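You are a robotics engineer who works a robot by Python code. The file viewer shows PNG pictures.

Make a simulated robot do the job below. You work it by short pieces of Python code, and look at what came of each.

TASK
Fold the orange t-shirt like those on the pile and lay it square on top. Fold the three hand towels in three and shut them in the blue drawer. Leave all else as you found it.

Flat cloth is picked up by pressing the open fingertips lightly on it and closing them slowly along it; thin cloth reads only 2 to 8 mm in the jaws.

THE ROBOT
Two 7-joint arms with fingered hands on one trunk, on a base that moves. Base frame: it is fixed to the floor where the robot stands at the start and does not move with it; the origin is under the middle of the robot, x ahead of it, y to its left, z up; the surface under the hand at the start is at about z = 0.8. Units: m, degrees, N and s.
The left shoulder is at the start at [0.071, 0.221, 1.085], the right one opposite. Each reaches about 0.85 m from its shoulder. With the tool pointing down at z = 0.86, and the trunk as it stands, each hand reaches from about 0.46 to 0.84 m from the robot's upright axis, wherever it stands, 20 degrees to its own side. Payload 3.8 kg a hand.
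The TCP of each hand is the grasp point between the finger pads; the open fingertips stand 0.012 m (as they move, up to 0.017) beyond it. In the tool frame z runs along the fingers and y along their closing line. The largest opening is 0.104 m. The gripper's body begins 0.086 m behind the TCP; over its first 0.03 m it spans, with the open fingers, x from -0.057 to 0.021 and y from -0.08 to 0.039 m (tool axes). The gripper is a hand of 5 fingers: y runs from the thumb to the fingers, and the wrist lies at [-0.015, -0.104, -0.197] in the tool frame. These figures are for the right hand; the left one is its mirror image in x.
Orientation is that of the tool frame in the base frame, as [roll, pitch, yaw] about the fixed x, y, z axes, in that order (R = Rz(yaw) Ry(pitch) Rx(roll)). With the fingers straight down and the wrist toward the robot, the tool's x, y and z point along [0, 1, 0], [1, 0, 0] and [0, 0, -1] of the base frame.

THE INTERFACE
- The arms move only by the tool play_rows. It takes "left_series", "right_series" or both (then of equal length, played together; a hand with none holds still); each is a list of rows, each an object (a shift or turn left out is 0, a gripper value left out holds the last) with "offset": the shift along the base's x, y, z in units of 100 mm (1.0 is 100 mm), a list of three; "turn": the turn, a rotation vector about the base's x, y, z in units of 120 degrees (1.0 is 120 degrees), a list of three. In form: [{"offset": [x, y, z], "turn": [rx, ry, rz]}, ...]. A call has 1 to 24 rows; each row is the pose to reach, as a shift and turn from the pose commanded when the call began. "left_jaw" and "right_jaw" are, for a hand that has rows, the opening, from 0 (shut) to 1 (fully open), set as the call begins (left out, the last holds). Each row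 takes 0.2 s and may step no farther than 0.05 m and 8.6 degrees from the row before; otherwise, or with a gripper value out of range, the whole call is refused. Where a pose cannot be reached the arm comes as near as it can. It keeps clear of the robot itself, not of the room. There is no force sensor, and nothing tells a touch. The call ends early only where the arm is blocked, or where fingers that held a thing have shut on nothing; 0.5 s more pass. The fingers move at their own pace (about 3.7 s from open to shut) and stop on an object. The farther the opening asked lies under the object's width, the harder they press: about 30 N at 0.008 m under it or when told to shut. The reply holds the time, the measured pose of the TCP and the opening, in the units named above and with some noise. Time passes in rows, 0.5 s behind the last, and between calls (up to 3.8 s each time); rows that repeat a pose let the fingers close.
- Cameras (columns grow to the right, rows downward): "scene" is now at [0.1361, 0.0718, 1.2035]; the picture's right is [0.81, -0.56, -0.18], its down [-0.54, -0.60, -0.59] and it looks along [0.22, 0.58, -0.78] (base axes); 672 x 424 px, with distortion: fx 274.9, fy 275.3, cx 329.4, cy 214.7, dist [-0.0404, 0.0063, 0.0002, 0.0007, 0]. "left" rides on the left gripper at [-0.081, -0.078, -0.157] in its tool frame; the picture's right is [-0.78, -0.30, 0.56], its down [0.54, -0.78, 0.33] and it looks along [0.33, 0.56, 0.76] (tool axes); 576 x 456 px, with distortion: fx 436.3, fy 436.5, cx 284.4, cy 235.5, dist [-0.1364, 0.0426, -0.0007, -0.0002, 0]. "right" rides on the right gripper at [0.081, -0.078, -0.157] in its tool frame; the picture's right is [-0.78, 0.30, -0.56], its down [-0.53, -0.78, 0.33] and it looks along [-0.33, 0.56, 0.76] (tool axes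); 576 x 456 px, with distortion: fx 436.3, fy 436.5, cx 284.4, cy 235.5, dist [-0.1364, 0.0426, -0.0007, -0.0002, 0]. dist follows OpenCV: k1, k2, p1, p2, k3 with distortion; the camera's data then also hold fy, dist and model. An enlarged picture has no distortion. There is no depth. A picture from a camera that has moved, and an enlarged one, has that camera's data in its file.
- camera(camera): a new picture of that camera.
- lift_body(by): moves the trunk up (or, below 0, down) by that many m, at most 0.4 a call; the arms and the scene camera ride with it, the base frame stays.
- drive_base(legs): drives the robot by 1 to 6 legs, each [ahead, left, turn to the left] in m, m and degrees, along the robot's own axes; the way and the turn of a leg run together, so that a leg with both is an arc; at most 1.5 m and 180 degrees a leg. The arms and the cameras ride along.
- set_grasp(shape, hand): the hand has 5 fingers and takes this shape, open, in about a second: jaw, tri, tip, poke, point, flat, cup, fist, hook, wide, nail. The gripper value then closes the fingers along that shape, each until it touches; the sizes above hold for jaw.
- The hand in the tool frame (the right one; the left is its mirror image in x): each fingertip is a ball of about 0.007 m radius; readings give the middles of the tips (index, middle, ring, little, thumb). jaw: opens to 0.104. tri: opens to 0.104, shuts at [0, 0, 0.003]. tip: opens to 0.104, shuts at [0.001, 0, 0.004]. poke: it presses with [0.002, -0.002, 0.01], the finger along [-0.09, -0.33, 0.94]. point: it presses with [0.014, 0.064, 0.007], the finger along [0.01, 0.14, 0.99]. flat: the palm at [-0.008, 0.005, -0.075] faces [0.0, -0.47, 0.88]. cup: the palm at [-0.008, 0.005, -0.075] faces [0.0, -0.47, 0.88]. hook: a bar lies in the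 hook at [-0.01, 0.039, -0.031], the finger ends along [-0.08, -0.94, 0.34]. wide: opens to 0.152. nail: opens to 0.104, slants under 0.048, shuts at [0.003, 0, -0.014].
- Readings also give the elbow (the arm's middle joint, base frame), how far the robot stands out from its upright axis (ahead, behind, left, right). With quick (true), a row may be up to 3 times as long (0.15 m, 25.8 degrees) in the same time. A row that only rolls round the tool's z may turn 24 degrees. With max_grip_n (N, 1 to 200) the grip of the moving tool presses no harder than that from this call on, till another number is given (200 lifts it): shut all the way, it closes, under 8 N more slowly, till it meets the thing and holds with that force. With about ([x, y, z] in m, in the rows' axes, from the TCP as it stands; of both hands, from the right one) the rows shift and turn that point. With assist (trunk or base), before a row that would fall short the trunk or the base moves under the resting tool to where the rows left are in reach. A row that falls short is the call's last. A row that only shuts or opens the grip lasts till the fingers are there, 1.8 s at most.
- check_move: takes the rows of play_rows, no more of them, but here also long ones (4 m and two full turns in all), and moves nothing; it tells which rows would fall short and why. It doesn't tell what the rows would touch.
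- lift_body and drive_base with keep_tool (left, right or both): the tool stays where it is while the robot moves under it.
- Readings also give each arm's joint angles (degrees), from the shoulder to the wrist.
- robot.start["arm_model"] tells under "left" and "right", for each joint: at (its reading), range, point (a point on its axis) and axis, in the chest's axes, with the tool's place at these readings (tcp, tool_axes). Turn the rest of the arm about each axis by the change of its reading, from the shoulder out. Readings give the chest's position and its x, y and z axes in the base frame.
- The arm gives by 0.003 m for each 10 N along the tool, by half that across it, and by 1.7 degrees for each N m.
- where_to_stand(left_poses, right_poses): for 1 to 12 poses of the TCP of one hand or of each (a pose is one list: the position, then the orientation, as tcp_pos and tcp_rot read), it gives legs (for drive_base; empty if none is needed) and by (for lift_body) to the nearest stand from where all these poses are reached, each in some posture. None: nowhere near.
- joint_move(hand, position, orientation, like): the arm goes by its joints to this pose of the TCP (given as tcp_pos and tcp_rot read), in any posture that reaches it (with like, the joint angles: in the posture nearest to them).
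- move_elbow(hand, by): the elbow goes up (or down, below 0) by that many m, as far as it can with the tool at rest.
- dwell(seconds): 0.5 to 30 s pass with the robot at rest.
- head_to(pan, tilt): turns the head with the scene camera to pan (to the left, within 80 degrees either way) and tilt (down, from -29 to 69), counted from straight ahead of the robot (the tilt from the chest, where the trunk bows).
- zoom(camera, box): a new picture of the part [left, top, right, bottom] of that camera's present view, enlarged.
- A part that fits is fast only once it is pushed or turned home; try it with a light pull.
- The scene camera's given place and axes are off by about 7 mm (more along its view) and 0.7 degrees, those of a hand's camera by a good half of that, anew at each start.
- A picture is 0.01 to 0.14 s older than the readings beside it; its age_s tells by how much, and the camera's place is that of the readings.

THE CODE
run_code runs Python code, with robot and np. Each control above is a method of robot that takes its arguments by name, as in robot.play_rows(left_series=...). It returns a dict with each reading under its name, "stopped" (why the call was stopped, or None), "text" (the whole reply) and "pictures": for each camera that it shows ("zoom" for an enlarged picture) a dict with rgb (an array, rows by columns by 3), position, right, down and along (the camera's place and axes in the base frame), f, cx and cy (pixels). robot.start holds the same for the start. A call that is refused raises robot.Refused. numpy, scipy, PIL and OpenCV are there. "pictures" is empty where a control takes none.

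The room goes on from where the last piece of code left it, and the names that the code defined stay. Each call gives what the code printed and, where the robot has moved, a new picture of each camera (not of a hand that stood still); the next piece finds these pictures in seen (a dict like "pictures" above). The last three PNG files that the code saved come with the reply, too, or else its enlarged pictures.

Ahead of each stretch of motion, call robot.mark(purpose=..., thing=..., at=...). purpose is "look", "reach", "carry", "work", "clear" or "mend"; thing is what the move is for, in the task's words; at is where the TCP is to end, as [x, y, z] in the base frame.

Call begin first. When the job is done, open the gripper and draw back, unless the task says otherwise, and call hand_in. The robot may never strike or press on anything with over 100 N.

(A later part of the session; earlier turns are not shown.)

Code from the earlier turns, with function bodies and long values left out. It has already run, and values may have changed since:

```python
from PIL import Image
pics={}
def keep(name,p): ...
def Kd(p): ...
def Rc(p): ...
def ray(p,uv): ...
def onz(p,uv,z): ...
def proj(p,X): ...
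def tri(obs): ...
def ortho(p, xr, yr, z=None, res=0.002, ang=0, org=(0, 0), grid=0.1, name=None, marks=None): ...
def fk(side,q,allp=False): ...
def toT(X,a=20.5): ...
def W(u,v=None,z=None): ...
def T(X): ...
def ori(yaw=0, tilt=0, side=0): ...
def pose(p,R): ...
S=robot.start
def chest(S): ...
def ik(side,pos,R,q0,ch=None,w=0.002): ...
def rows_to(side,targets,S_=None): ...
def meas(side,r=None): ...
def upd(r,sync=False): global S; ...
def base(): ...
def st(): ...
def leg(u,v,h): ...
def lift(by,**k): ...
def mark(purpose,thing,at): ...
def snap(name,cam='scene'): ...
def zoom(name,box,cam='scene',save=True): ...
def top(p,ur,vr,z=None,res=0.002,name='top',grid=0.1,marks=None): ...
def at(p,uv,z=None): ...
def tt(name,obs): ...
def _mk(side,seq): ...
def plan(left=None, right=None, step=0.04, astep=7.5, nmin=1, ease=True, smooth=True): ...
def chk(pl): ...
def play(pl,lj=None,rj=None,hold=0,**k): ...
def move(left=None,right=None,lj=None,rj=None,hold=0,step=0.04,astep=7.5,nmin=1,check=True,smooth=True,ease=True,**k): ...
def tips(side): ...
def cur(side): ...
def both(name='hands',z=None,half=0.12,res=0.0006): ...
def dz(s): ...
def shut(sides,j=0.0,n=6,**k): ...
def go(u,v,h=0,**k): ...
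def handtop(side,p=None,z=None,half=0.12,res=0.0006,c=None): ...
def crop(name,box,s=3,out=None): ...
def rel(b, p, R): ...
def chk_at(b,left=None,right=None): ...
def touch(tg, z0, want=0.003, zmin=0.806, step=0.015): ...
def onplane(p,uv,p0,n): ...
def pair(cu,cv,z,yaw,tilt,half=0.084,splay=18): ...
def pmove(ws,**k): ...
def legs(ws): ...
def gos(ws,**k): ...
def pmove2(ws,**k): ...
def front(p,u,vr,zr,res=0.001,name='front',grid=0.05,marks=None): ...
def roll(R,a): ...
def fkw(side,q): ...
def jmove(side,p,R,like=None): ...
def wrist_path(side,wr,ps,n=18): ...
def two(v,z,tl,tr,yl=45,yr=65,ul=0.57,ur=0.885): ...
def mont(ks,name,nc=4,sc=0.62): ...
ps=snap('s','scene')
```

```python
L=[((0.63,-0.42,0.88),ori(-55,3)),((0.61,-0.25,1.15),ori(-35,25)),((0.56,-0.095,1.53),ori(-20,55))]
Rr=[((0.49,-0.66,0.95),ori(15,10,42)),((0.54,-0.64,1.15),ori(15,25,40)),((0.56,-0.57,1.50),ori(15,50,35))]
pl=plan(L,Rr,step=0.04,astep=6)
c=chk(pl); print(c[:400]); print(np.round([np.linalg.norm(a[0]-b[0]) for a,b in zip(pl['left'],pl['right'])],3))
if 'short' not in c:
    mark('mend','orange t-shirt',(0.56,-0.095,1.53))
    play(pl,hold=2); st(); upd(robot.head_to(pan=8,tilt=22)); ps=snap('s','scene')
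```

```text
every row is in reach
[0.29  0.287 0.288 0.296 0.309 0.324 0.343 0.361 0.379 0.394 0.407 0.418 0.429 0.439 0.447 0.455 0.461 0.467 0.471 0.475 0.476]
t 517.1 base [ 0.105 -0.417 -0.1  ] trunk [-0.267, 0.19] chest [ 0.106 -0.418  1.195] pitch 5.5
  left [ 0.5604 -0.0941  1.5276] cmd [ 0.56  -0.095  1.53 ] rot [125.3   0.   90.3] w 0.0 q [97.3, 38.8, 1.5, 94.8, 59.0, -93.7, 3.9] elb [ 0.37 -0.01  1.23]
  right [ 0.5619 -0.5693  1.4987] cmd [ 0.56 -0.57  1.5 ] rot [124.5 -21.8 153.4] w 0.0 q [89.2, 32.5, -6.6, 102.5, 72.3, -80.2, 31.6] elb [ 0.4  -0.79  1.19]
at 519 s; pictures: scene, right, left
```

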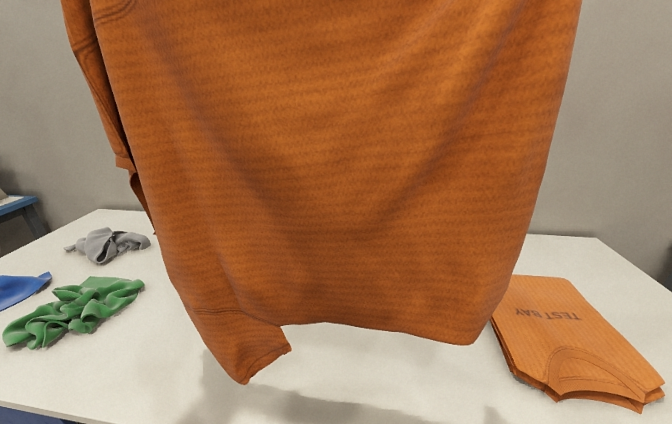

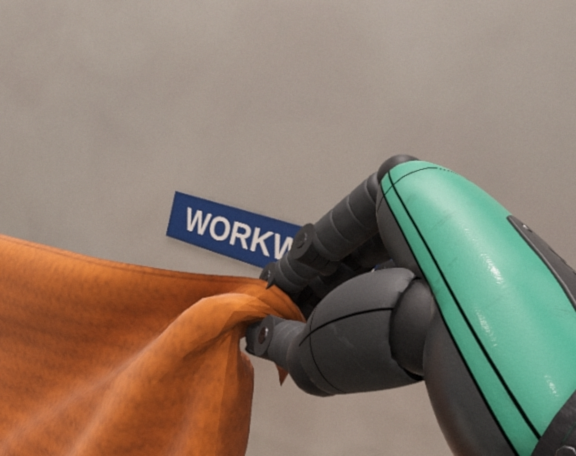

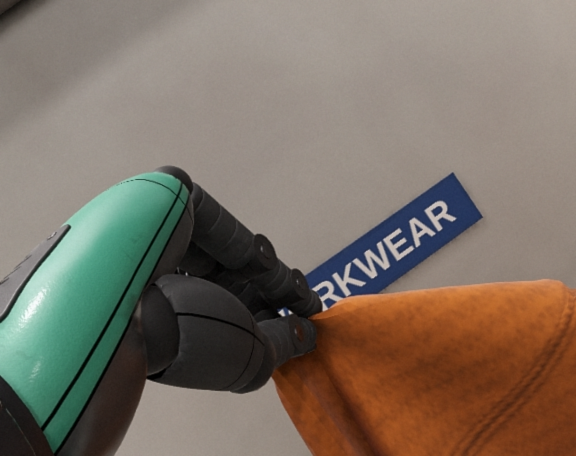

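```python
print(chk_at((0.26,-0.33,0),left=[((0.96,-0.08,0.9),ori(-18,35)),((1.13,-0.08,0.88),ori(-18,45))],right=[((0.9,-0.56,0.9),ori(15,30,35)),((1.02,-0.56,0.86),ori(15,30,35))]))
mark('mend','orange t-shirt',(0.35,-0.085,1.0))
go(-0.12,-0.34,0)
L=[((0.345,-0.06,1.30),ori(-20,45)),((0.36,-0.085,1.0),ori(-18,30))]
Rr=[((0.34,-0.535,1.28),ori(15,42,35)),((0.345,-0.562,0.99),ori(15,28,35))]
move(left=L,right=Rr,step=0.04,hold=1); st()
upd(robot.head_to(pan=0,tilt=45)); ps=snap('s','scene')
```

```text
left hand would fall short: row 22, 23, 24 (row 22: the arm is stretched; short by 0.017 m and 1.0 degrees; the last pose is in reach with the trunk moved by -0.2 m; with assist the robot looks for a place from which the rows are in reach) | right hand would fall short: row 22, 23, 24 (row 22: the arm is stretched; short by 0.009 m and 0.0 degrees; the last pose is in reach with the trunk moved by -0.15 m; with assis
t 526.5 base [-0.114 -0.339  0.3  ] trunk [-0.266, 0.19] chest [-0.118 -0.341  1.196] pitch 5.5
  left [ 0.3555 -0.0831  1.0011] cmd [ 0.36  -0.085  1.   ] rot [150.    0.   92.1] w 0.0 q [1.4, 14.6, 19.2, 135.5, 42.8, -70.3, -16.5] elb [-0.07 -0.04  0.91]
  right [ 0.3393 -0.5601  0.9917] cmd [ 0.345 -0.562  0.99 ] rot [146.8 -30.3 143.5] w 0.0 q [1.0, 19.7, 22.3, 122.6, 76.7, -70.5, -12.1] elb [-0.07 -0.67  0.92]
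at 528 s; pictures: scene, right, left
```

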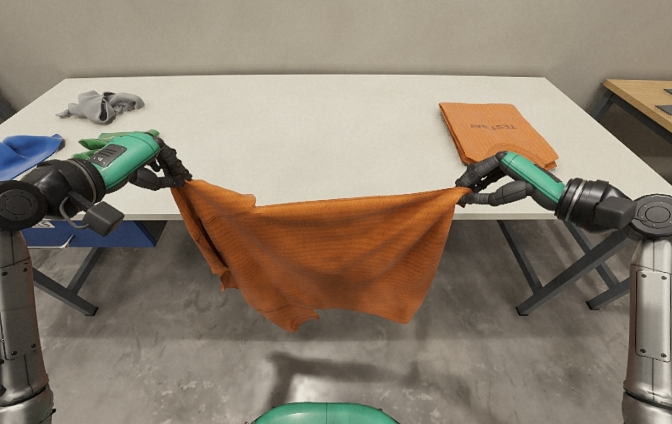

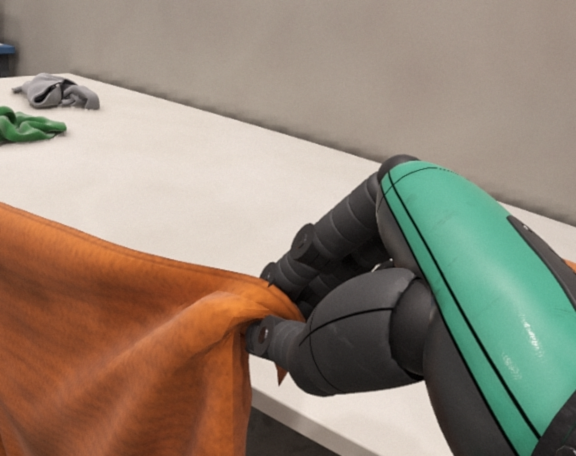

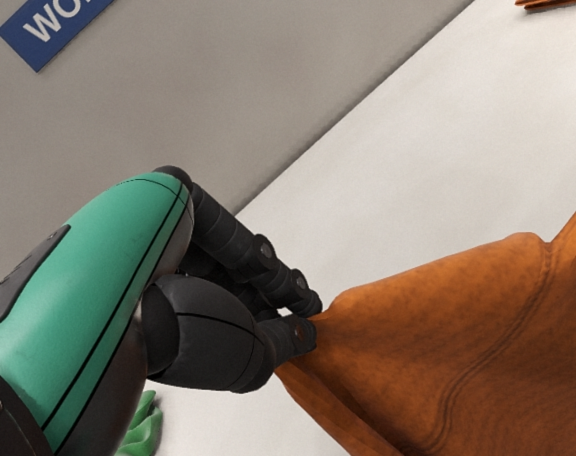

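```python
mark('work','orange t-shirt',(1.10,-0.08,0.88))
L=[((0.43,-0.08,0.91),ori(-18,30)),((0.52,-0.08,0.865),ori(-18,32)),((0.64,-0.08,0.86),ori(-18,38))]
Rr=[((0.41,-0.562,0.91),ori(15,28,35)),((0.49,-0.562,0.875),ori(15,28,35)),((0.58,-0.562,0.87),ori(15,30,35))]
move(left=L,right=Rr,step=0.025); st()
ps=snap('s','scene'); z1=zoom('z1',(150,130,510,340))
```

```text
t 531.5 base [-0.114 -0.339  0.3  ] trunk [-0.266, 0.19] chest [-0.118 -0.341  1.194] pitch 5.5
  left [ 0.6354 -0.0784  0.8618] cmd [ 0.64 -0.08  0.86] rot [141.9   0.1  92.3] w 0.0 q [44.7, 12.4, 0.7, 48.9, 70.2, -29.8, -64.9] elb [ 0.12 -0.06  0.99]
  right [ 0.5745 -0.5601  0.8718] cmd [ 0.58  -0.562  0.87 ] rot [144.6 -29.7 145. ] w 0.0 q [47.4, 14.1, 7.8, 43.0, 79.3, -59.3, -53.8] elb [ 0.13 -0.64  1.  ]
at 533 s; pictures: scene, right, left, z1.png
```

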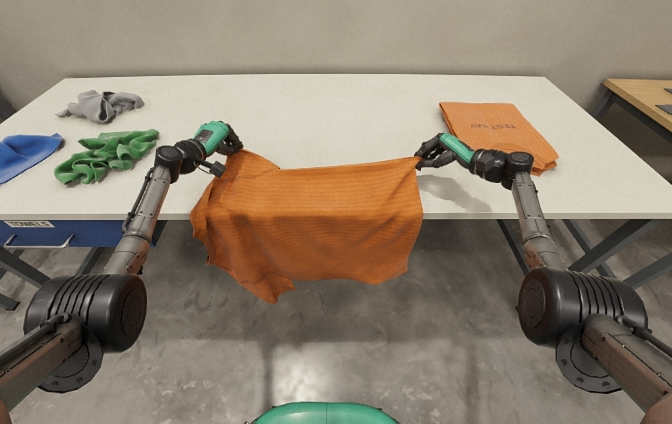

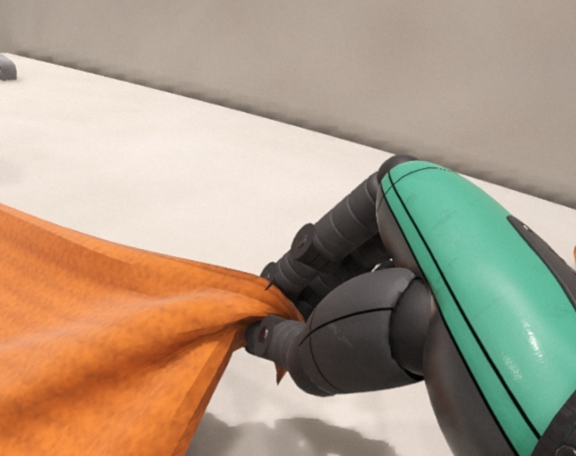

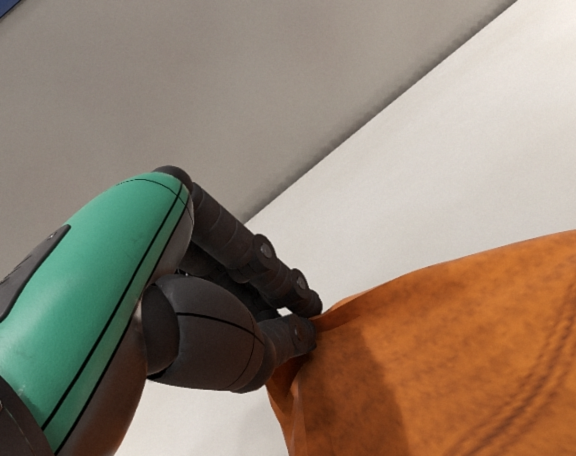

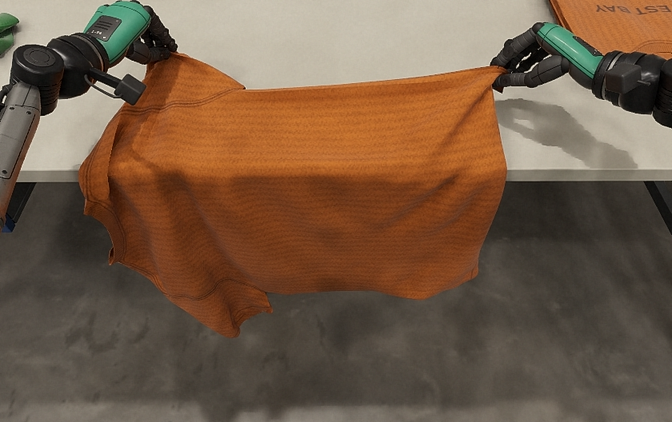

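```python
go(0.25,-0.34,0); st()
upd(robot.head_to(pan=3,tilt=50)); ps=snap('s','scene')
top(ps,(0.35,1.2),(-0.85,0.3),z=0.8,res=0.00125,name='top',grid=0.05);
```

```text
t 536.2 base [ 0.252 -0.341 -0.1  ] trunk [-0.266, 0.19] chest [ 0.25  -0.343  1.194] pitch 5.6
  left [ 1.005  -0.0839  0.8605] cmd [ 1.005  -0.0839  0.8605] rot [142.    0.1  92. ] w 0.0 q [44.7, 12.4, 0.7, 49.0, 70.2, -29.8, -64.9] elb [ 0.49 -0.06  0.99]
  right [ 0.9407 -0.5653  0.8706] cmd [ 0.9407 -0.5653  0.8706] rot [144.8 -29.8 144.5] w 0.0 q [47.2, 14.1, 7.8, 43.5, 79.2, -59.2, -53.5] elb [ 0.5  -0.64  1.  ]
at 538 s; pictures: scene, right, left, top.png
```

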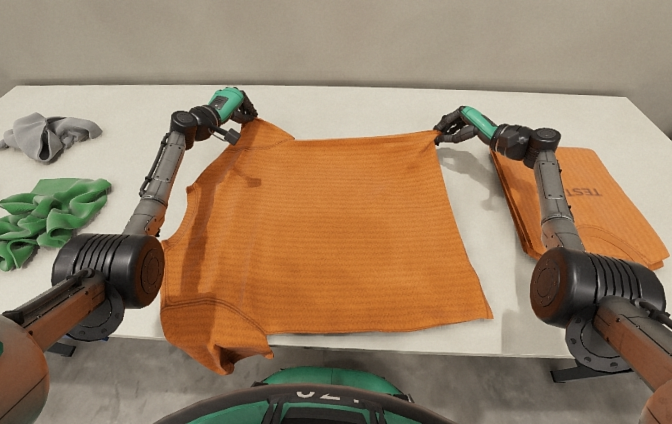

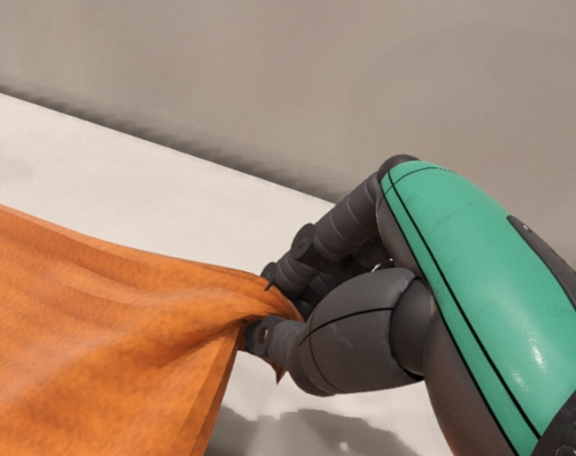

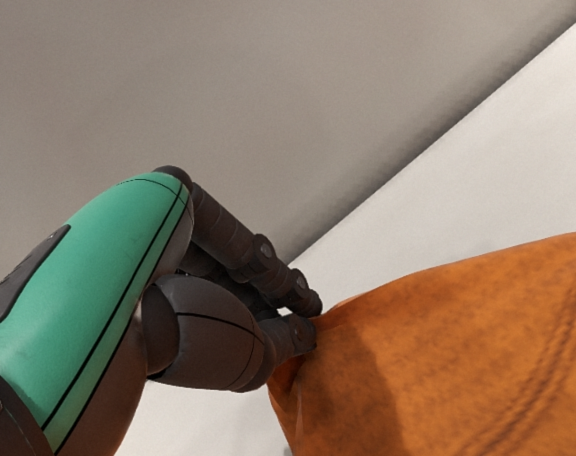

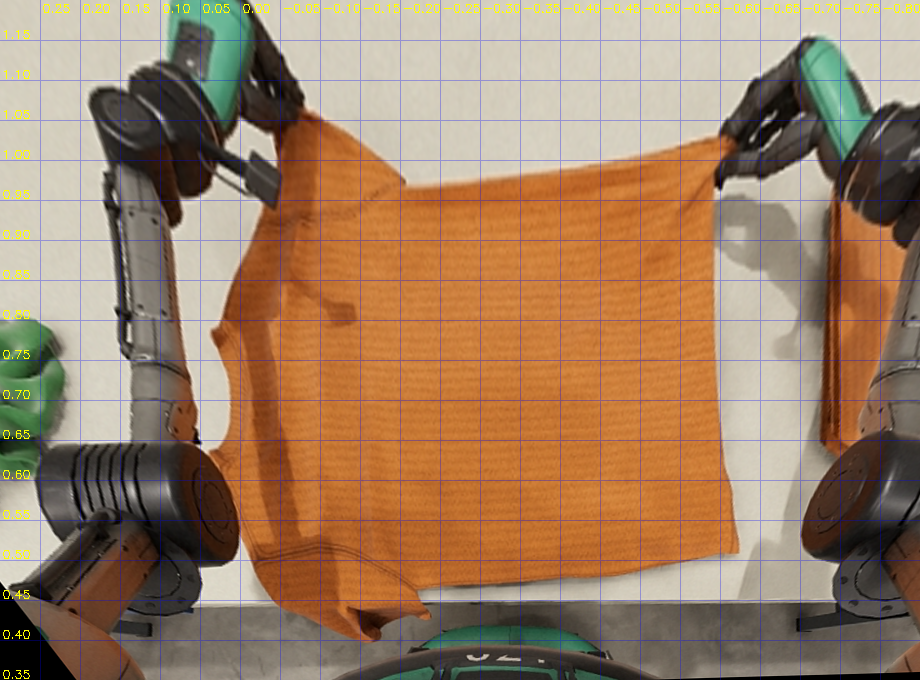

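```python
z1=zoom('z1',(130,100,330,390),save=False)
top(z1,(0.35,1.1),(-0.3,0.15),z=0.797,res=0.0009,name='top',grid=0.05)
top(pics['s2'],(0.35,1.25),(-0.85,0.3),z=0.797,res=0.00125,name='top2',grid=0.05)
print(T(pics['s2']['position']),T(ps['position']))
for L,Rr in [([((1.07,-0.085,0.86),ori(-18,42))],[((0.96,-0.565,0.87),ori(15,30,35))]),([((1.10,-0.085,0.88),ori(-18,50))],[((0.99,-0.565,0.88),ori(15,35,30))]),([((1.13,-0.085,0.90),ori(-18,55))],[((1.02,-0.565,0.89),ori(15,42,25))])]:
    print(chk(plan(L,Rr))[:300])
```

```text
[ 0.13942797 -0.3577956   1.3478    ] [ 0.37201992 -0.33806452  1.307     ]
left hand would fall short: row 2 (row 2: the arm is stretched; short by 0.027 m and 2.0 degrees; the last pose is in reach with the trunk moved by -0.15 m; with assist the robot looks for a place from which the rows are in reach)
left hand would fall short: row 2, 3 (row 2: the arm is stretched; short by 0.023 m and 3.0 degrees; the last pose is in reach with the trunk moved by -0.15 m; with assist the robot looks for a place from which the rows are in reach)
left hand would fall short: row 2, 3, 4 (row 2: the arm is stretched; short by 0.023 m and 3.0 degrees; the last pose is in reach with the trunk moved by -0.2 m; with assist the robot looks for a place from which the rows are in reach) | right hand would fall short: row 3, 4 (row 3: the arm is stret
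at 538 s; pictures: scene, top.png, top2.png
```

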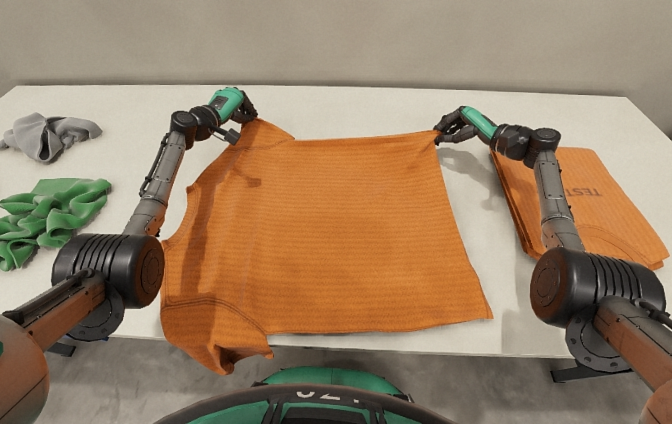

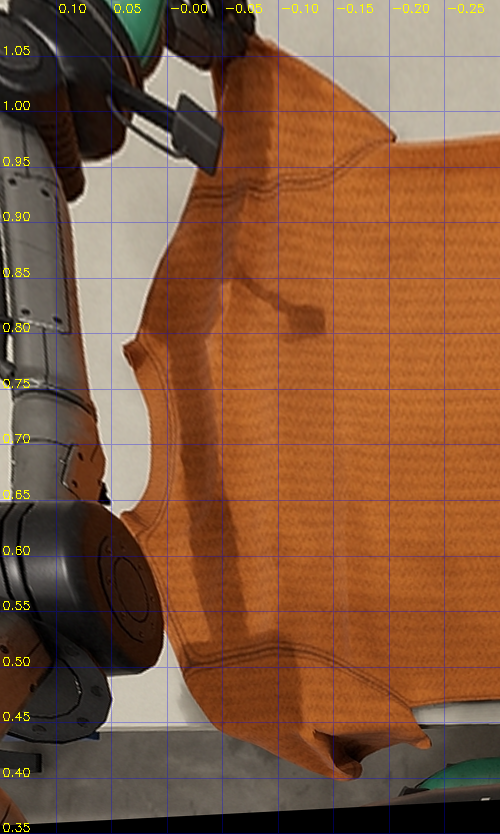

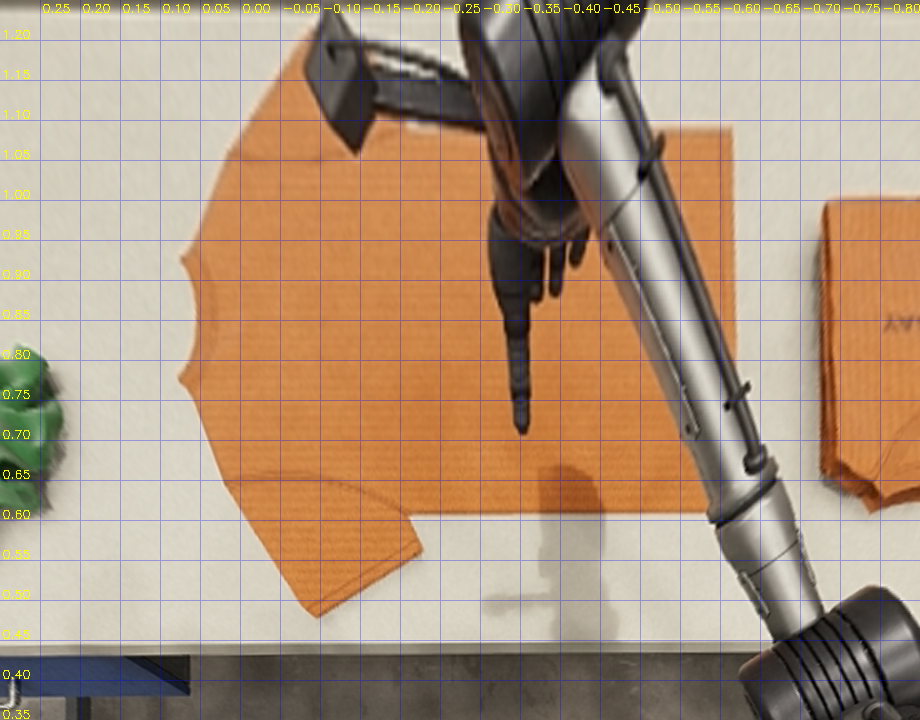

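```python
a=zoom('za',(150,250,300,380)); b=zoom('zb',(170,110,320,260))
```

```text
at 538 s; pictures: za.png, zb.png
```

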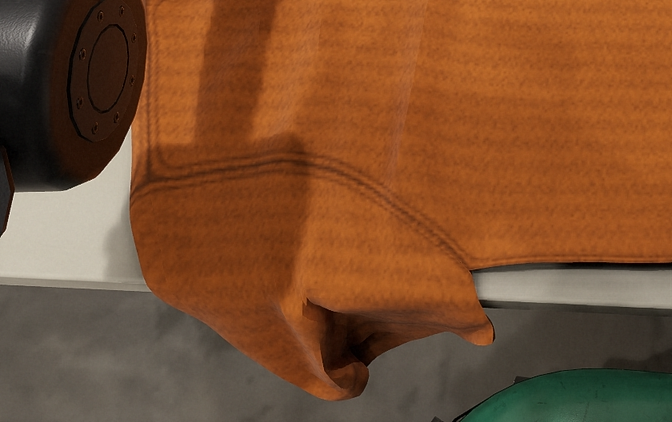

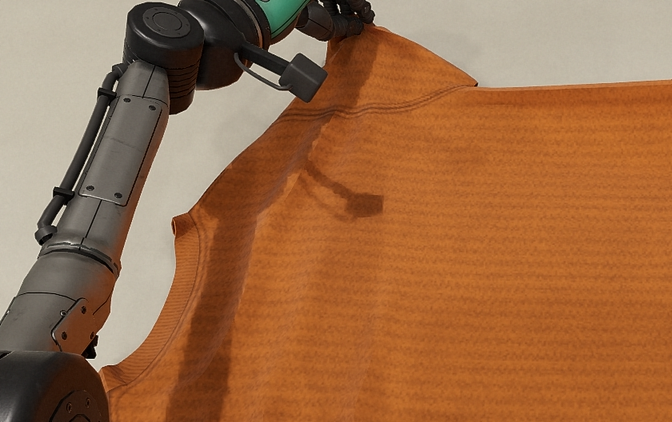

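```python
print([ (k,S[k]) for k in S if 'stand' in k or 'out' in k])
for u in (1.07,1.09,1.11,1.13):
  for z,t in ((0.86,45),(0.87,58)):
    print(u,z,t,chk(plan([((1.0,-0.08,z+0.1),ori(-10,t)),((u,-0.08,z+0.1),ori(-5,t))]))[:130])
print(robot.where_to_stand(left_poses=[pose(W((1.11,-0.08,0.865)),ori(-10,50))],right_poses=[pose(W((1.0,-0.565,0.87)),ori(15,35,35))])['text'][:400])
```

```text
[('stands out', [0.78, 0.39, 0.4, 0.45])]
1.07 0.86 45 every row is in reach
1.07 0.87 58 every row is in reach
1.09 0.86 45 every row is in reach
1.09 0.87 58 every row is in reach
1.11 0.86 45 left hand would fall short: row 7 (row 7: the arm is stretched; short by 0.014 m and 0.0 degrees; the last pose is in reach with t
1.11 0.87 58 left hand would fall short: row 8 (row 8: the arm is stretched; short by 0.016 m and 1.0 degrees; the last pose is in reach with t
1.13 0.86 45 left hand would fall short: row 7, 8 (row 7: the arm is stretched; short by 0.009 m and 0.0 degrees; the last pose is in reach wit
1.13 0.87 58 left hand would fall short: row 8, 9 (row 8: the arm is stretched; short by 0.014 m and 0.0 degrees; the last pose is in reach wit
legs: [[0.075, 0.0, 0.0]]
by: -0.1
at 538 s; pictures: scene
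```

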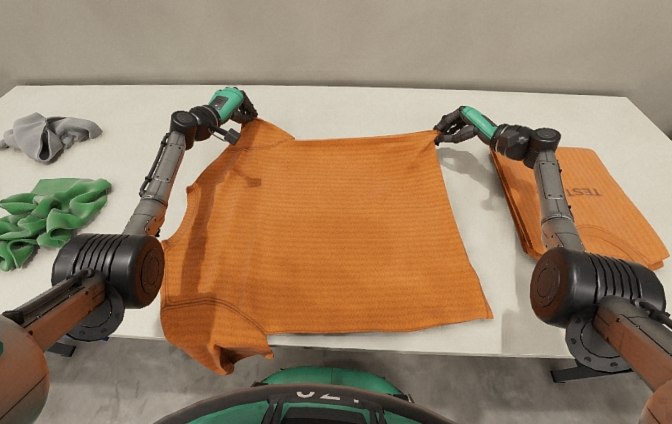

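```python
r=lift(-0.11,keep_tool='both'); st()
for u in (1.10,1.11,1.12):
    print(u,chk(plan([((u,-0.085,0.855),ori(-10,48))],[((u-0.105,-0.563,0.862),ori(12,32,30))]))[:130])
```

```text
STOPPED: the arm was blocked; the commanded pose is now the measured one
t 541.0 base [ 0.251 -0.341 -0.1  ] trunk [-0.157, 0.3] chest [ 0.286 -0.344  1.079] pitch 13.3
  left [ 1.0045 -0.0813  0.8847] cmd [ 1.0045 -0.0813  0.8847] rot [141.2  -0.2  92.3] w 0.0 q [47.9, 17.6, 1.1, 80.2, 46.4, -45.2, -29.0] elb [ 0.51 -0.03  0.86]
  right [ 0.9366 -0.5666  0.8744] cmd [ 0.9366 -0.5666  0.8744] rot [144.3 -29.7 144.7] w 0.0 q [46.7, 19.0, 6.3, 76.6, 73.1, -65.0, -25.3] elb [ 0.5  -0.66  0.86]
1.1 every row is in reach
1.11 every row is in reach
1.12 every row is in reach
at 541 s; pictures: scene, left
```

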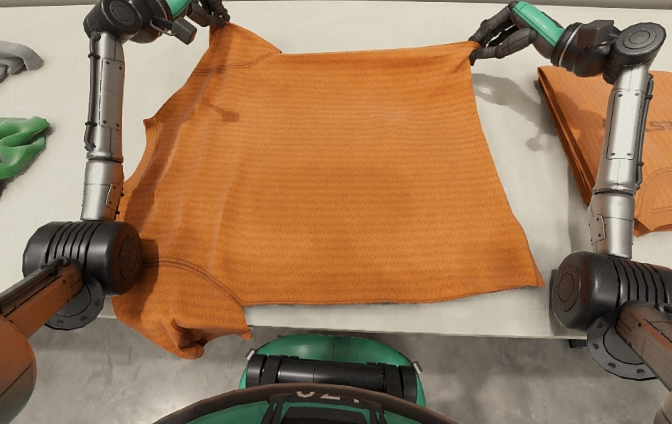

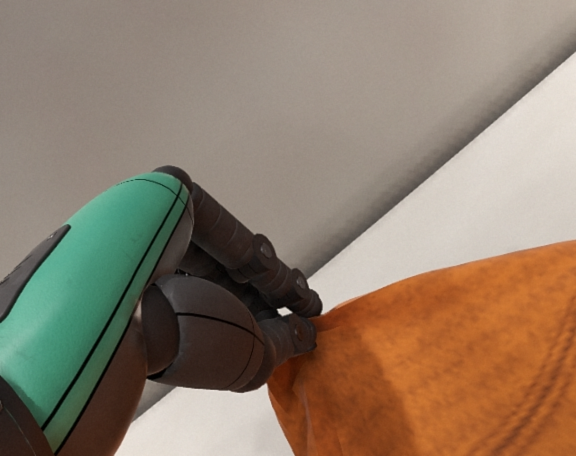

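```python
mark('mend','orange t-shirt',(1.0,-0.08,0.885))
r=lift(0.025,keep_tool='both'); st()
for s in ('left','right'):
    r=robot.move_elbow(hand=s,by=0.05); upd(r,True)
st()
```

```text
t 542.6 base [ 0.251 -0.341 -0.1  ] trunk [-0.182, 0.275] chest [ 0.278 -0.342  1.106] pitch 11.4
  left [ 1.0063 -0.0793  0.8825] cmd [ 1.0063 -0.0793  0.8825] rot [141.4  -0.1  92.4] w 0.0 q [45.9, 16.8, 0.5, 75.1, 49.2, -41.4, -33.6] elb [ 0.5  -0.04  0.88]
  right [ 0.9389 -0.5652  0.8722] cmd [ 0.9389 -0.5652  0.8722] rot [144.6 -29.8 144.7] w 0.0 q [45.3, 17.8, 6.3, 70.8, 74.2, -63.3, -30.8] elb [ 0.49 -0.66  0.88]
t 545.9 base [ 0.251 -0.341 -0.1  ] trunk [-0.182, 0.275] chest [ 0.278 -0.342  1.106] pitch 11.4
  left [ 1.0065 -0.079   0.882 ] cmd [ 1.0065 -0.079   0.882 ] rot [141.2  -0.2  92.5] w 0.0 q [51.7, 37.7, -28.6, 75.1, 59.5, -25.0, -13.0] elb [0.49 0.05 0.93]
  right [ 0.9389 -0.5646  0.8725] cmd [ 0.9389 -0.5646  0.8725] rot [144.6 -29.7 144.6] w 0.0 q [50.1, 40.6, -27.1, 70.7, 106.9, -42.5, -31.1] elb [ 0.48 -0.74  0.94]
at 546 s; pictures: scene
```

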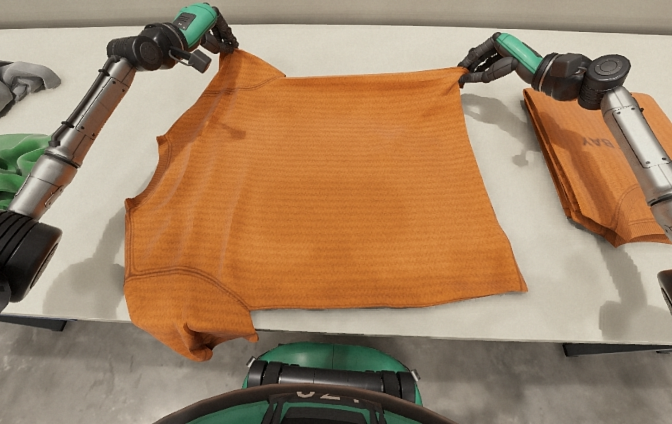

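```python
for u in (1.125,1.115,1.105,1.09):
    L=[((u,-0.083,0.858),ori(-12,45))]; Rr=[((u-0.108,-0.563,0.862),ori(12,30,30))]
    c=chk(plan(L,Rr)); print(u,c[:130])
    if 'short' not in c: break
mark('work','orange t-shirt',L[0][0])
move(left=L,right=Rr,step=0.02); st()
ps=snap('s','scene')
top(ps,(0.35,1.2),(-0.85,0.3),z=0.797,res=0.00125,name='top',grid=0.05);
```

```text
1.125 left hand would fall short: row 4 (row 4: the arm is stretched; short by 0.014 m and 1.0 degrees; the last pose is in reach with t
1.115 every row is in reach
t 550.6 base [ 0.251 -0.341 -0.1  ] trunk [-0.182, 0.275] chest [ 0.277 -0.343  1.107] pitch 11.3
  left [ 1.1123 -0.0841  0.8594] cmd [ 1.115 -0.083  0.858] rot [135.4   0.1  98.2] w 0.0 q [82.6, 14.7, -67.5, 11.7, -1.9, 16.8, 68.1] elb [ 0.59 -0.07  1.02]
  right [ 1.0066 -0.5638  0.8618] cmd [ 1.007 -0.563  0.862] rot [146.1 -25.4 138.5] w 0.0 q [61.8, 30.6, -30.8, 52.2, 100.4, -39.9, -35.7] elb [ 0.53 -0.7   0.95]
at 551 s; pictures: scene, right, left, top.png
```

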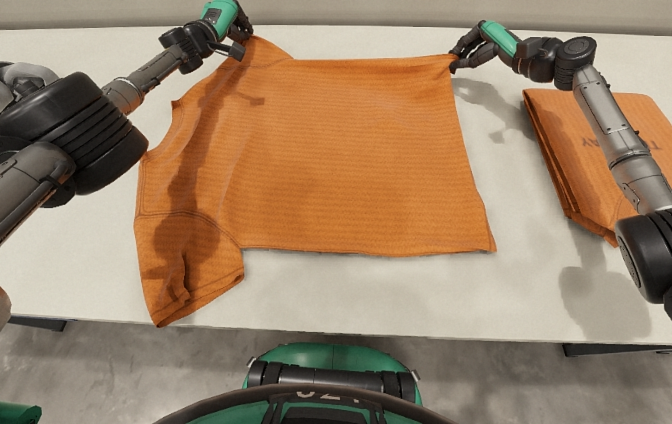

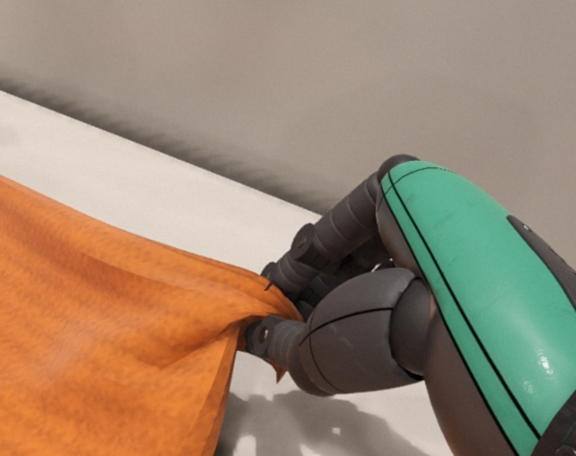

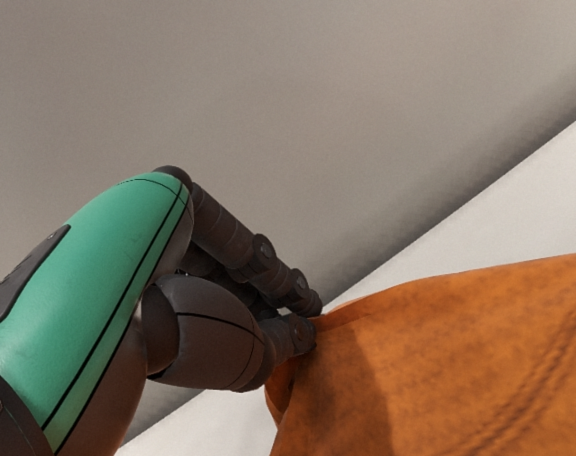

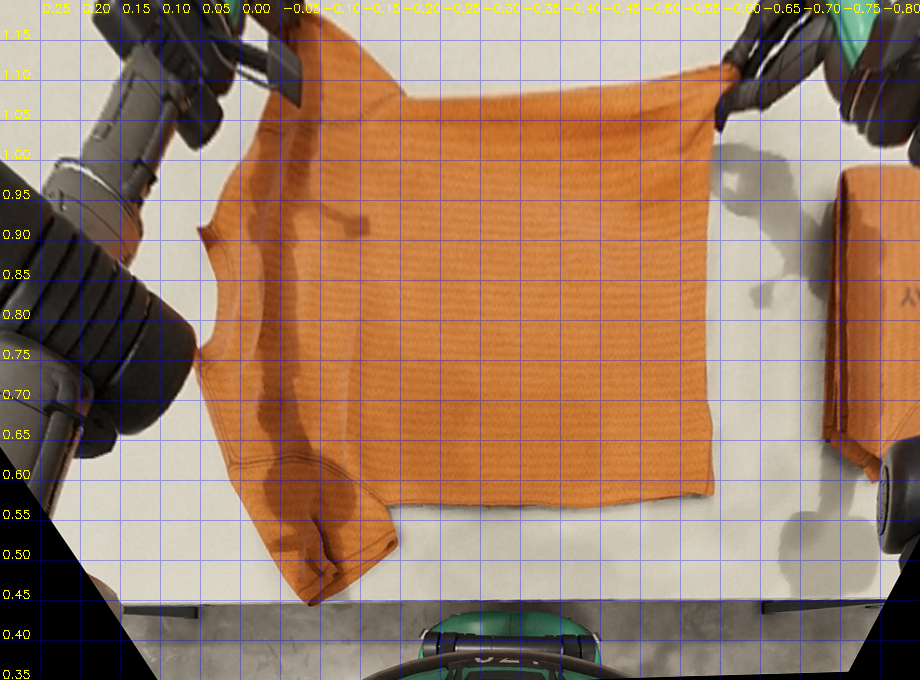

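```python
a=zoom('za',(120,190,280,335)); b=zoom('zb',(130,30,320,220)); c=zoom('zc',(180,215,260,275))
```

```text
at 551 s; pictures: za.png, zb.png, zc.png
```

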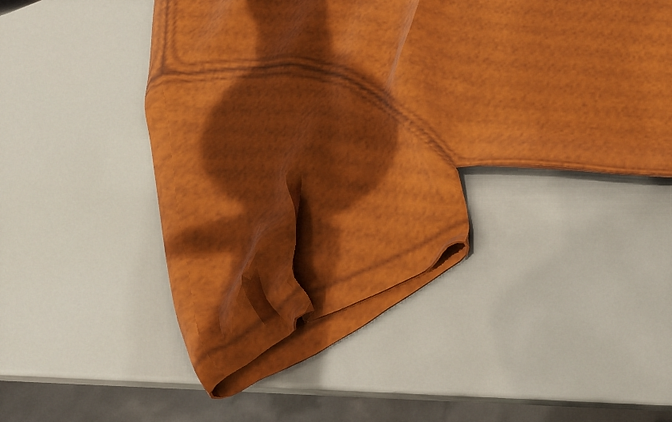

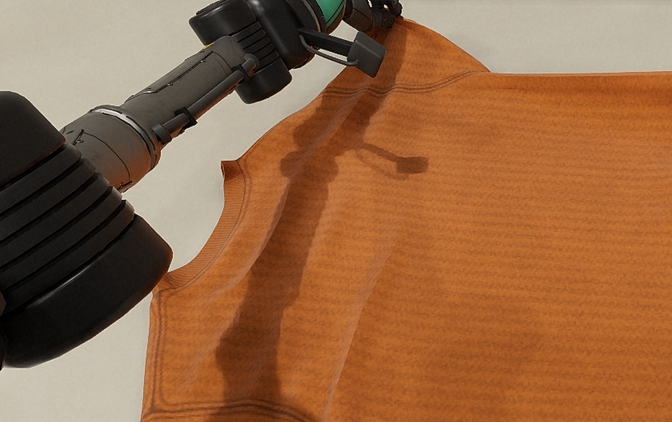

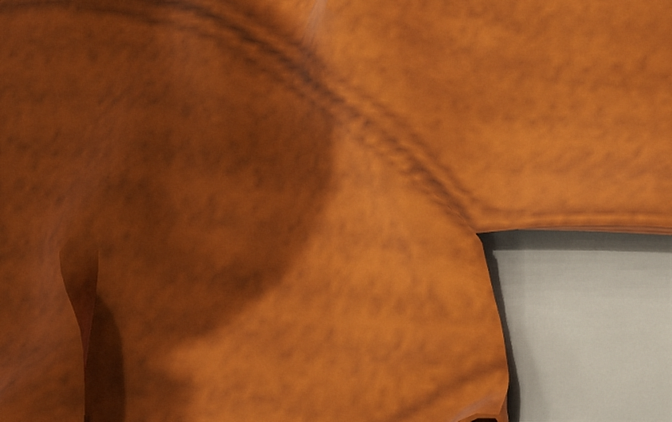

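```python
move(left=[((1.108,-0.080,0.846),ori(-12,42))],right=[((1.012,-0.567,0.842),ori(12,28,22))],step=0.012)
mark('clear','orange t-shirt',(1.0,-0.08,0.95))
shut(['left','right'],0.35,n=5)
st()
r=lift(0.10); st()
ps=snap('s','scene')
top(ps,(0.35,1.25),(-0.85,0.3),z=0.797,res=0.00125,name='top',grid=0.05);
```

```text
t 553.9 base [ 0.251 -0.341 -0.1  ] trunk [-0.182, 0.275] chest [ 0.277 -0.342  1.107] pitch 11.3
  left [ 1.1077 -0.0808  0.8459] cmd [ 1.108 -0.08   0.846] rot [138.2   0.1  98.3] w 0.0382 q [82.8, 16.3, -74.7, 13.8, -1.6, 15.0, 74.4] elb [ 0.59 -0.07  1.01]
  right [ 1.0114 -0.5684  0.842 ] cmd [ 1.012 -0.567  0.842] rot [150.1 -19.3 133.3] w 0.0374 q [62.1, 32.4, -36.7, 55.3, 91.1, -34.1, -27.4] elb [ 0.53 -0.71  0.96]
t 555.6 base [ 0.251 -0.341 -0.1  ] trunk [-0.282, 0.175] chest [ 0.245 -0.343  1.209] pitch 4.8
  left [ 1.0991 -0.0803  1.0425] cmd [ 1.0991 -0.0803  1.0425] rot [132.1  -1.2  98.3] w 0.0382 q [82.6, 14.5, -69.5, 10.4, -8.7, 16.8, 76.3] elb [ 0.57 -0.08  1.16]
  right [ 1.0117 -0.5681  0.939 ] cmd [ 1.0117 -0.5681  0.939 ] rot [150.2 -19.5 133.2] w 0.0374 q [60.8, 15.8, -9.7, 34.5, 73.9, -43.8, -43.6] elb [ 0.53 -0.64  1.07]
at 556 s; pictures: scene, right, left, top.png
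```

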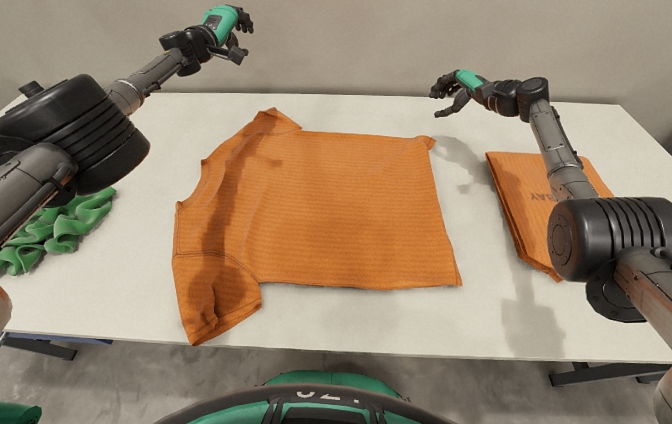

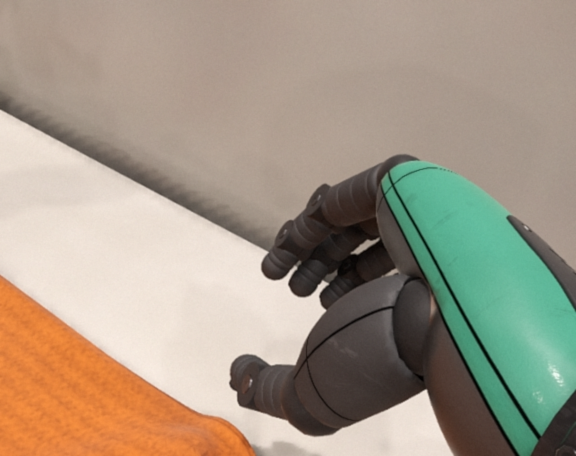

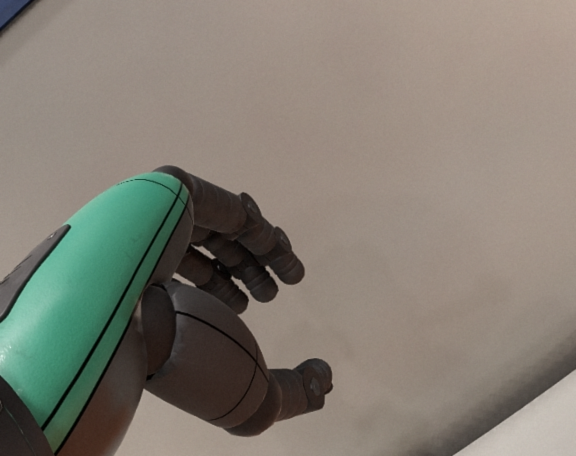

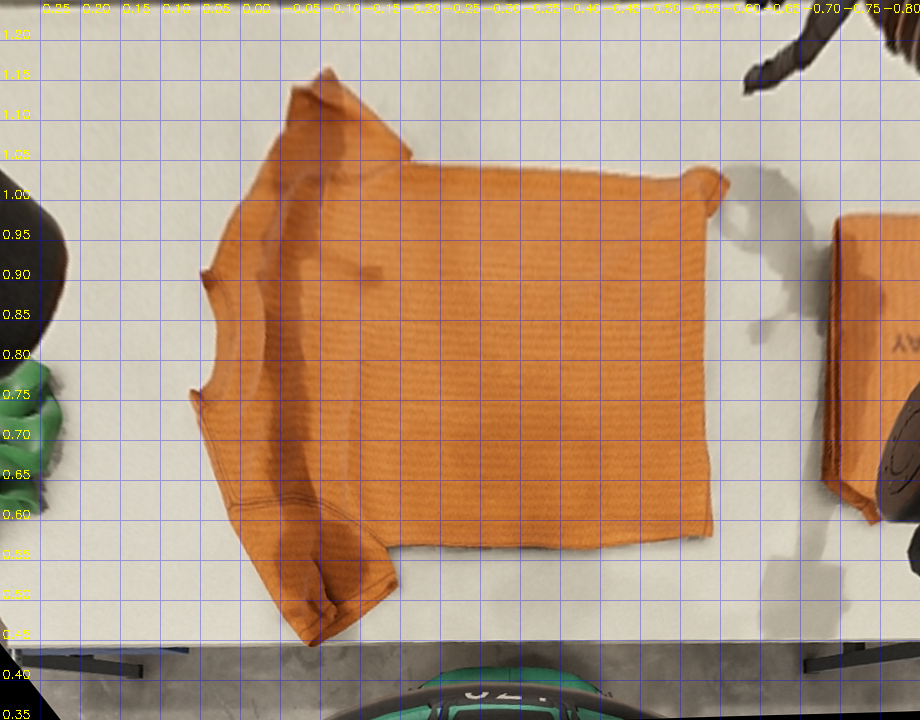

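```python
print(np.round(S['left_fingertips'],4))
mark('reach','orange t-shirt',(0.825,0.0,0.81))
go(0.12,-0.33,0)
L=[((0.88,-0.03,0.97),ori(-12,25)),((0.825,-0.002,0.87),ori(-5,2))]
Rr=[((0.75,-0.555,0.95),ori(15,12,10)),((0.63,-0.55,0.92),ori(18,0,0))]
move(left=L,right=Rr,lj=1.0,rj=0.32,step=0.03,astep=6,hold=2); st()
print(np.round(S['left_fingertips'],4))
ps=snap('s','scene'); both(z=0.805,half=0.15,res=0.0006)
```

```text
[[-0.0058  0.0264  0.004 ]
 [ 0.0113  0.0251  0.0031]
 [ 0.0269  0.0264 -0.0003]
 [ 0.0438  0.0276 -0.0128]
 [ 0.0006 -0.0269  0.0036]]
t 560.5 base [ 0.114 -0.33   0.   ] trunk [-0.282, 0.175] chest [ 0.112 -0.331  1.21 ] pitch 4.7
  left [ 0.824  -0.0022  0.8695] cmd [ 0.825 -0.002  0.87 ] rot [177.8   0.  105.1] w 0.0968 q [100.7, 27.3, -147.1, 45.1, -35.2, 20.5, 170.3] elb [0.42 0.01 1.21]
  right [ 0.6302 -0.5489  0.92  ] cmd [ 0.63 -0.55  0.92] rot [179.9  -0.1 128.4] w 0.0324 q [26.4, 42.1, -20.1, 112.0, 42.1, -76.2, 13.0] elb [ 0.26 -0.74  1.01]
[[-0.0059  0.0594  0.0025]
 [ 0.011   0.0585  0.0041]
 [ 0.0285  0.0588  0.0005]
 [ 0.0426  0.0573 -0.0188]
 [ 0.0002 -0.0597  0.0014]]
at 562 s; pictures: scene, right, left, hands.png
```

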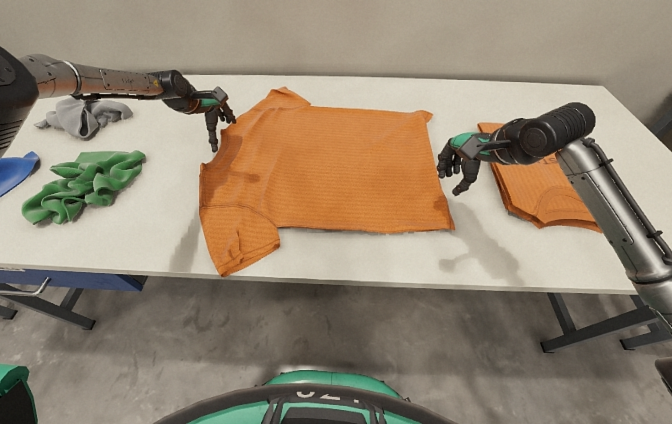

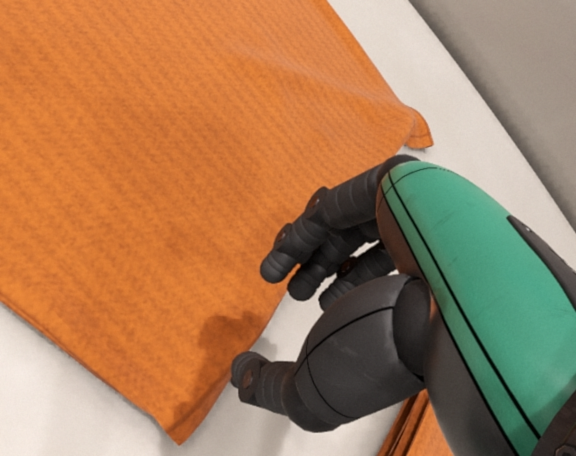

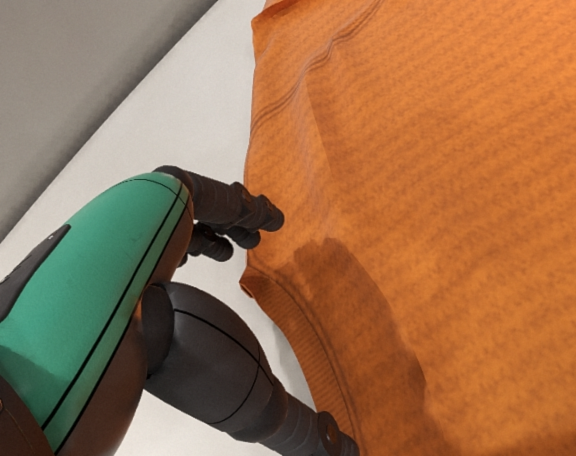

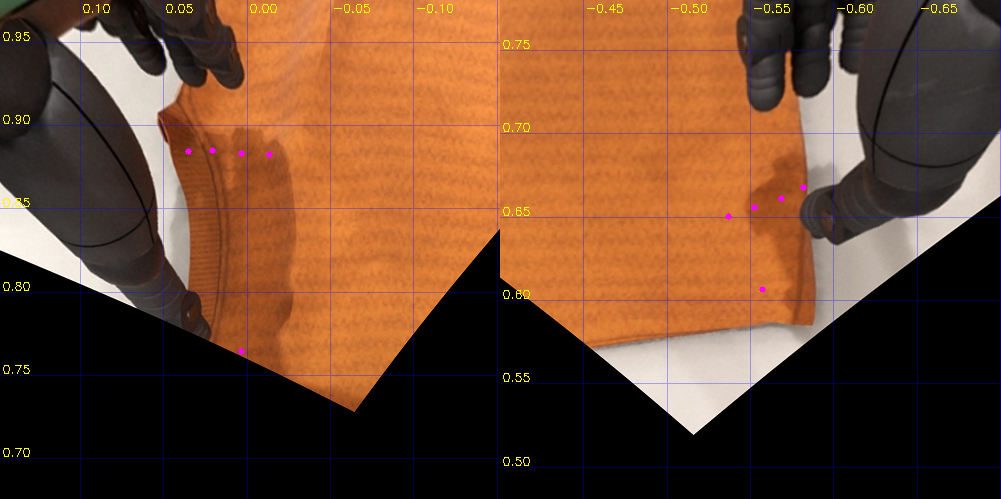

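```python
c=chk(plan([((0.82,0.008,0.811),ori(-5,1)),((0.82,0.06,0.811),ori(-5,1))])); print(c[:300])
if 'short' not in c:
    mark('work','orange t-shirt',(0.82,0.06,0.811))
    move(left=[((0.82,0.008,0.83),ori(-5,1))],step=0.03,ease=False)
    touch({'left':(0.82,0.008)},0.811,want=0.002)
    z=cur('left')[2]
    move(left=[((0.82,0.058,z),None)],step=0.012,check=False); st()
    ps=snap('s','scene')
    top(ps,(0.35,1.25),(-0.85,0.3),z=0.797,res=0.00125,name='top',grid=0.05);
```

```text
left hand would fall short: row 4 (row 4: the arm is stretched; short by 0.009 m and 0.0 degrees; the last pose is in reach with the trunk moved by -0.1 m; with assist the robot looks for a place from which the rows are in reach)
at 564 s; pictures: scene
```

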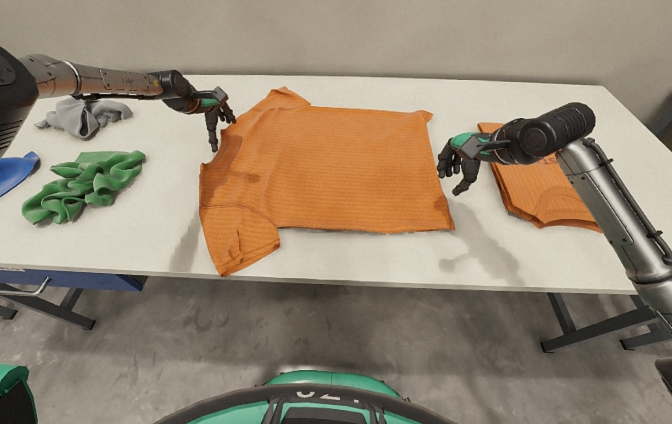

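```python
mark('work','orange t-shirt',(0.82,0.06,0.811))
lift(-0.035); st()
c=chk(plan([((0.82,0.008,0.811),ori(-5,1)),((0.82,0.06,0.811),ori(-5,1))])); print(c[:300])
if 'short' not in c:
    move(left=[((0.82,0.008,0.822),ori(-5,1))],step=0.03,ease=False)
    touch({'left':(0.82,0.008)},0.811,want=0.002)
    z=cur('left')[2]
    move(left=[((0.82,0.058,z),None)],step=0.012,check=False); st()
    ps=snap('s','scene')
    top(ps,(0.35,1.25),(-0.85,0.3),z=0.797,res=0.00125,name='top',grid=0.05);
```

```text
t 566.0 base [ 0.114 -0.33   0.   ] trunk [-0.247, 0.21] chest [ 0.12  -0.331  1.174] pitch 6.7
  left [ 0.8237 -0.0006  0.8268] cmd [ 0.8237 -0.0006  0.8268] rot [178.9   0.2 105.2] w 0.0968 q [103.2, 28.6, -146.6, 47.6, -38.5, 20.4, 172.7] elb [0.43 0.02 1.17]
  right [ 0.6296 -0.5491  0.8871] cmd [ 0.6296 -0.5491  0.8871] rot [179.8   0.  128.5] w 0.0324 q [27.0, 43.7, -19.5, 114.5, 42.6, -76.5, 14.3] elb [ 0.26 -0.75  0.98]
every row is in reach
{'left': (0.811, 0.0066)}
t 570.2 base [ 0.114 -0.33   0.   ] trunk [-0.247, 0.21] chest [ 0.119 -0.332  1.174] pitch 6.6
  left [0.8222 0.056  0.8177] cmd [0.82  0.058 0.811] rot [178.3   0.1 105.2] w 0.1015 q [95.1, 32.8, -135.6, 36.5, -34.9, 25.9, 157.9] elb [0.42 0.03 1.14]
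  right [ 0.6288 -0.55    0.8863] cmd [ 0.6296 -0.5491  0.8871] rot [179.8  -0.1 128.4] w 0.0324 q [27.0, 43.6, -19.6, 114.5, 42.5, -76.4, 14.3] elb [ 0.26 -0.75  0.98]
at 571 s; pictures: scene, right, left, top.png
```

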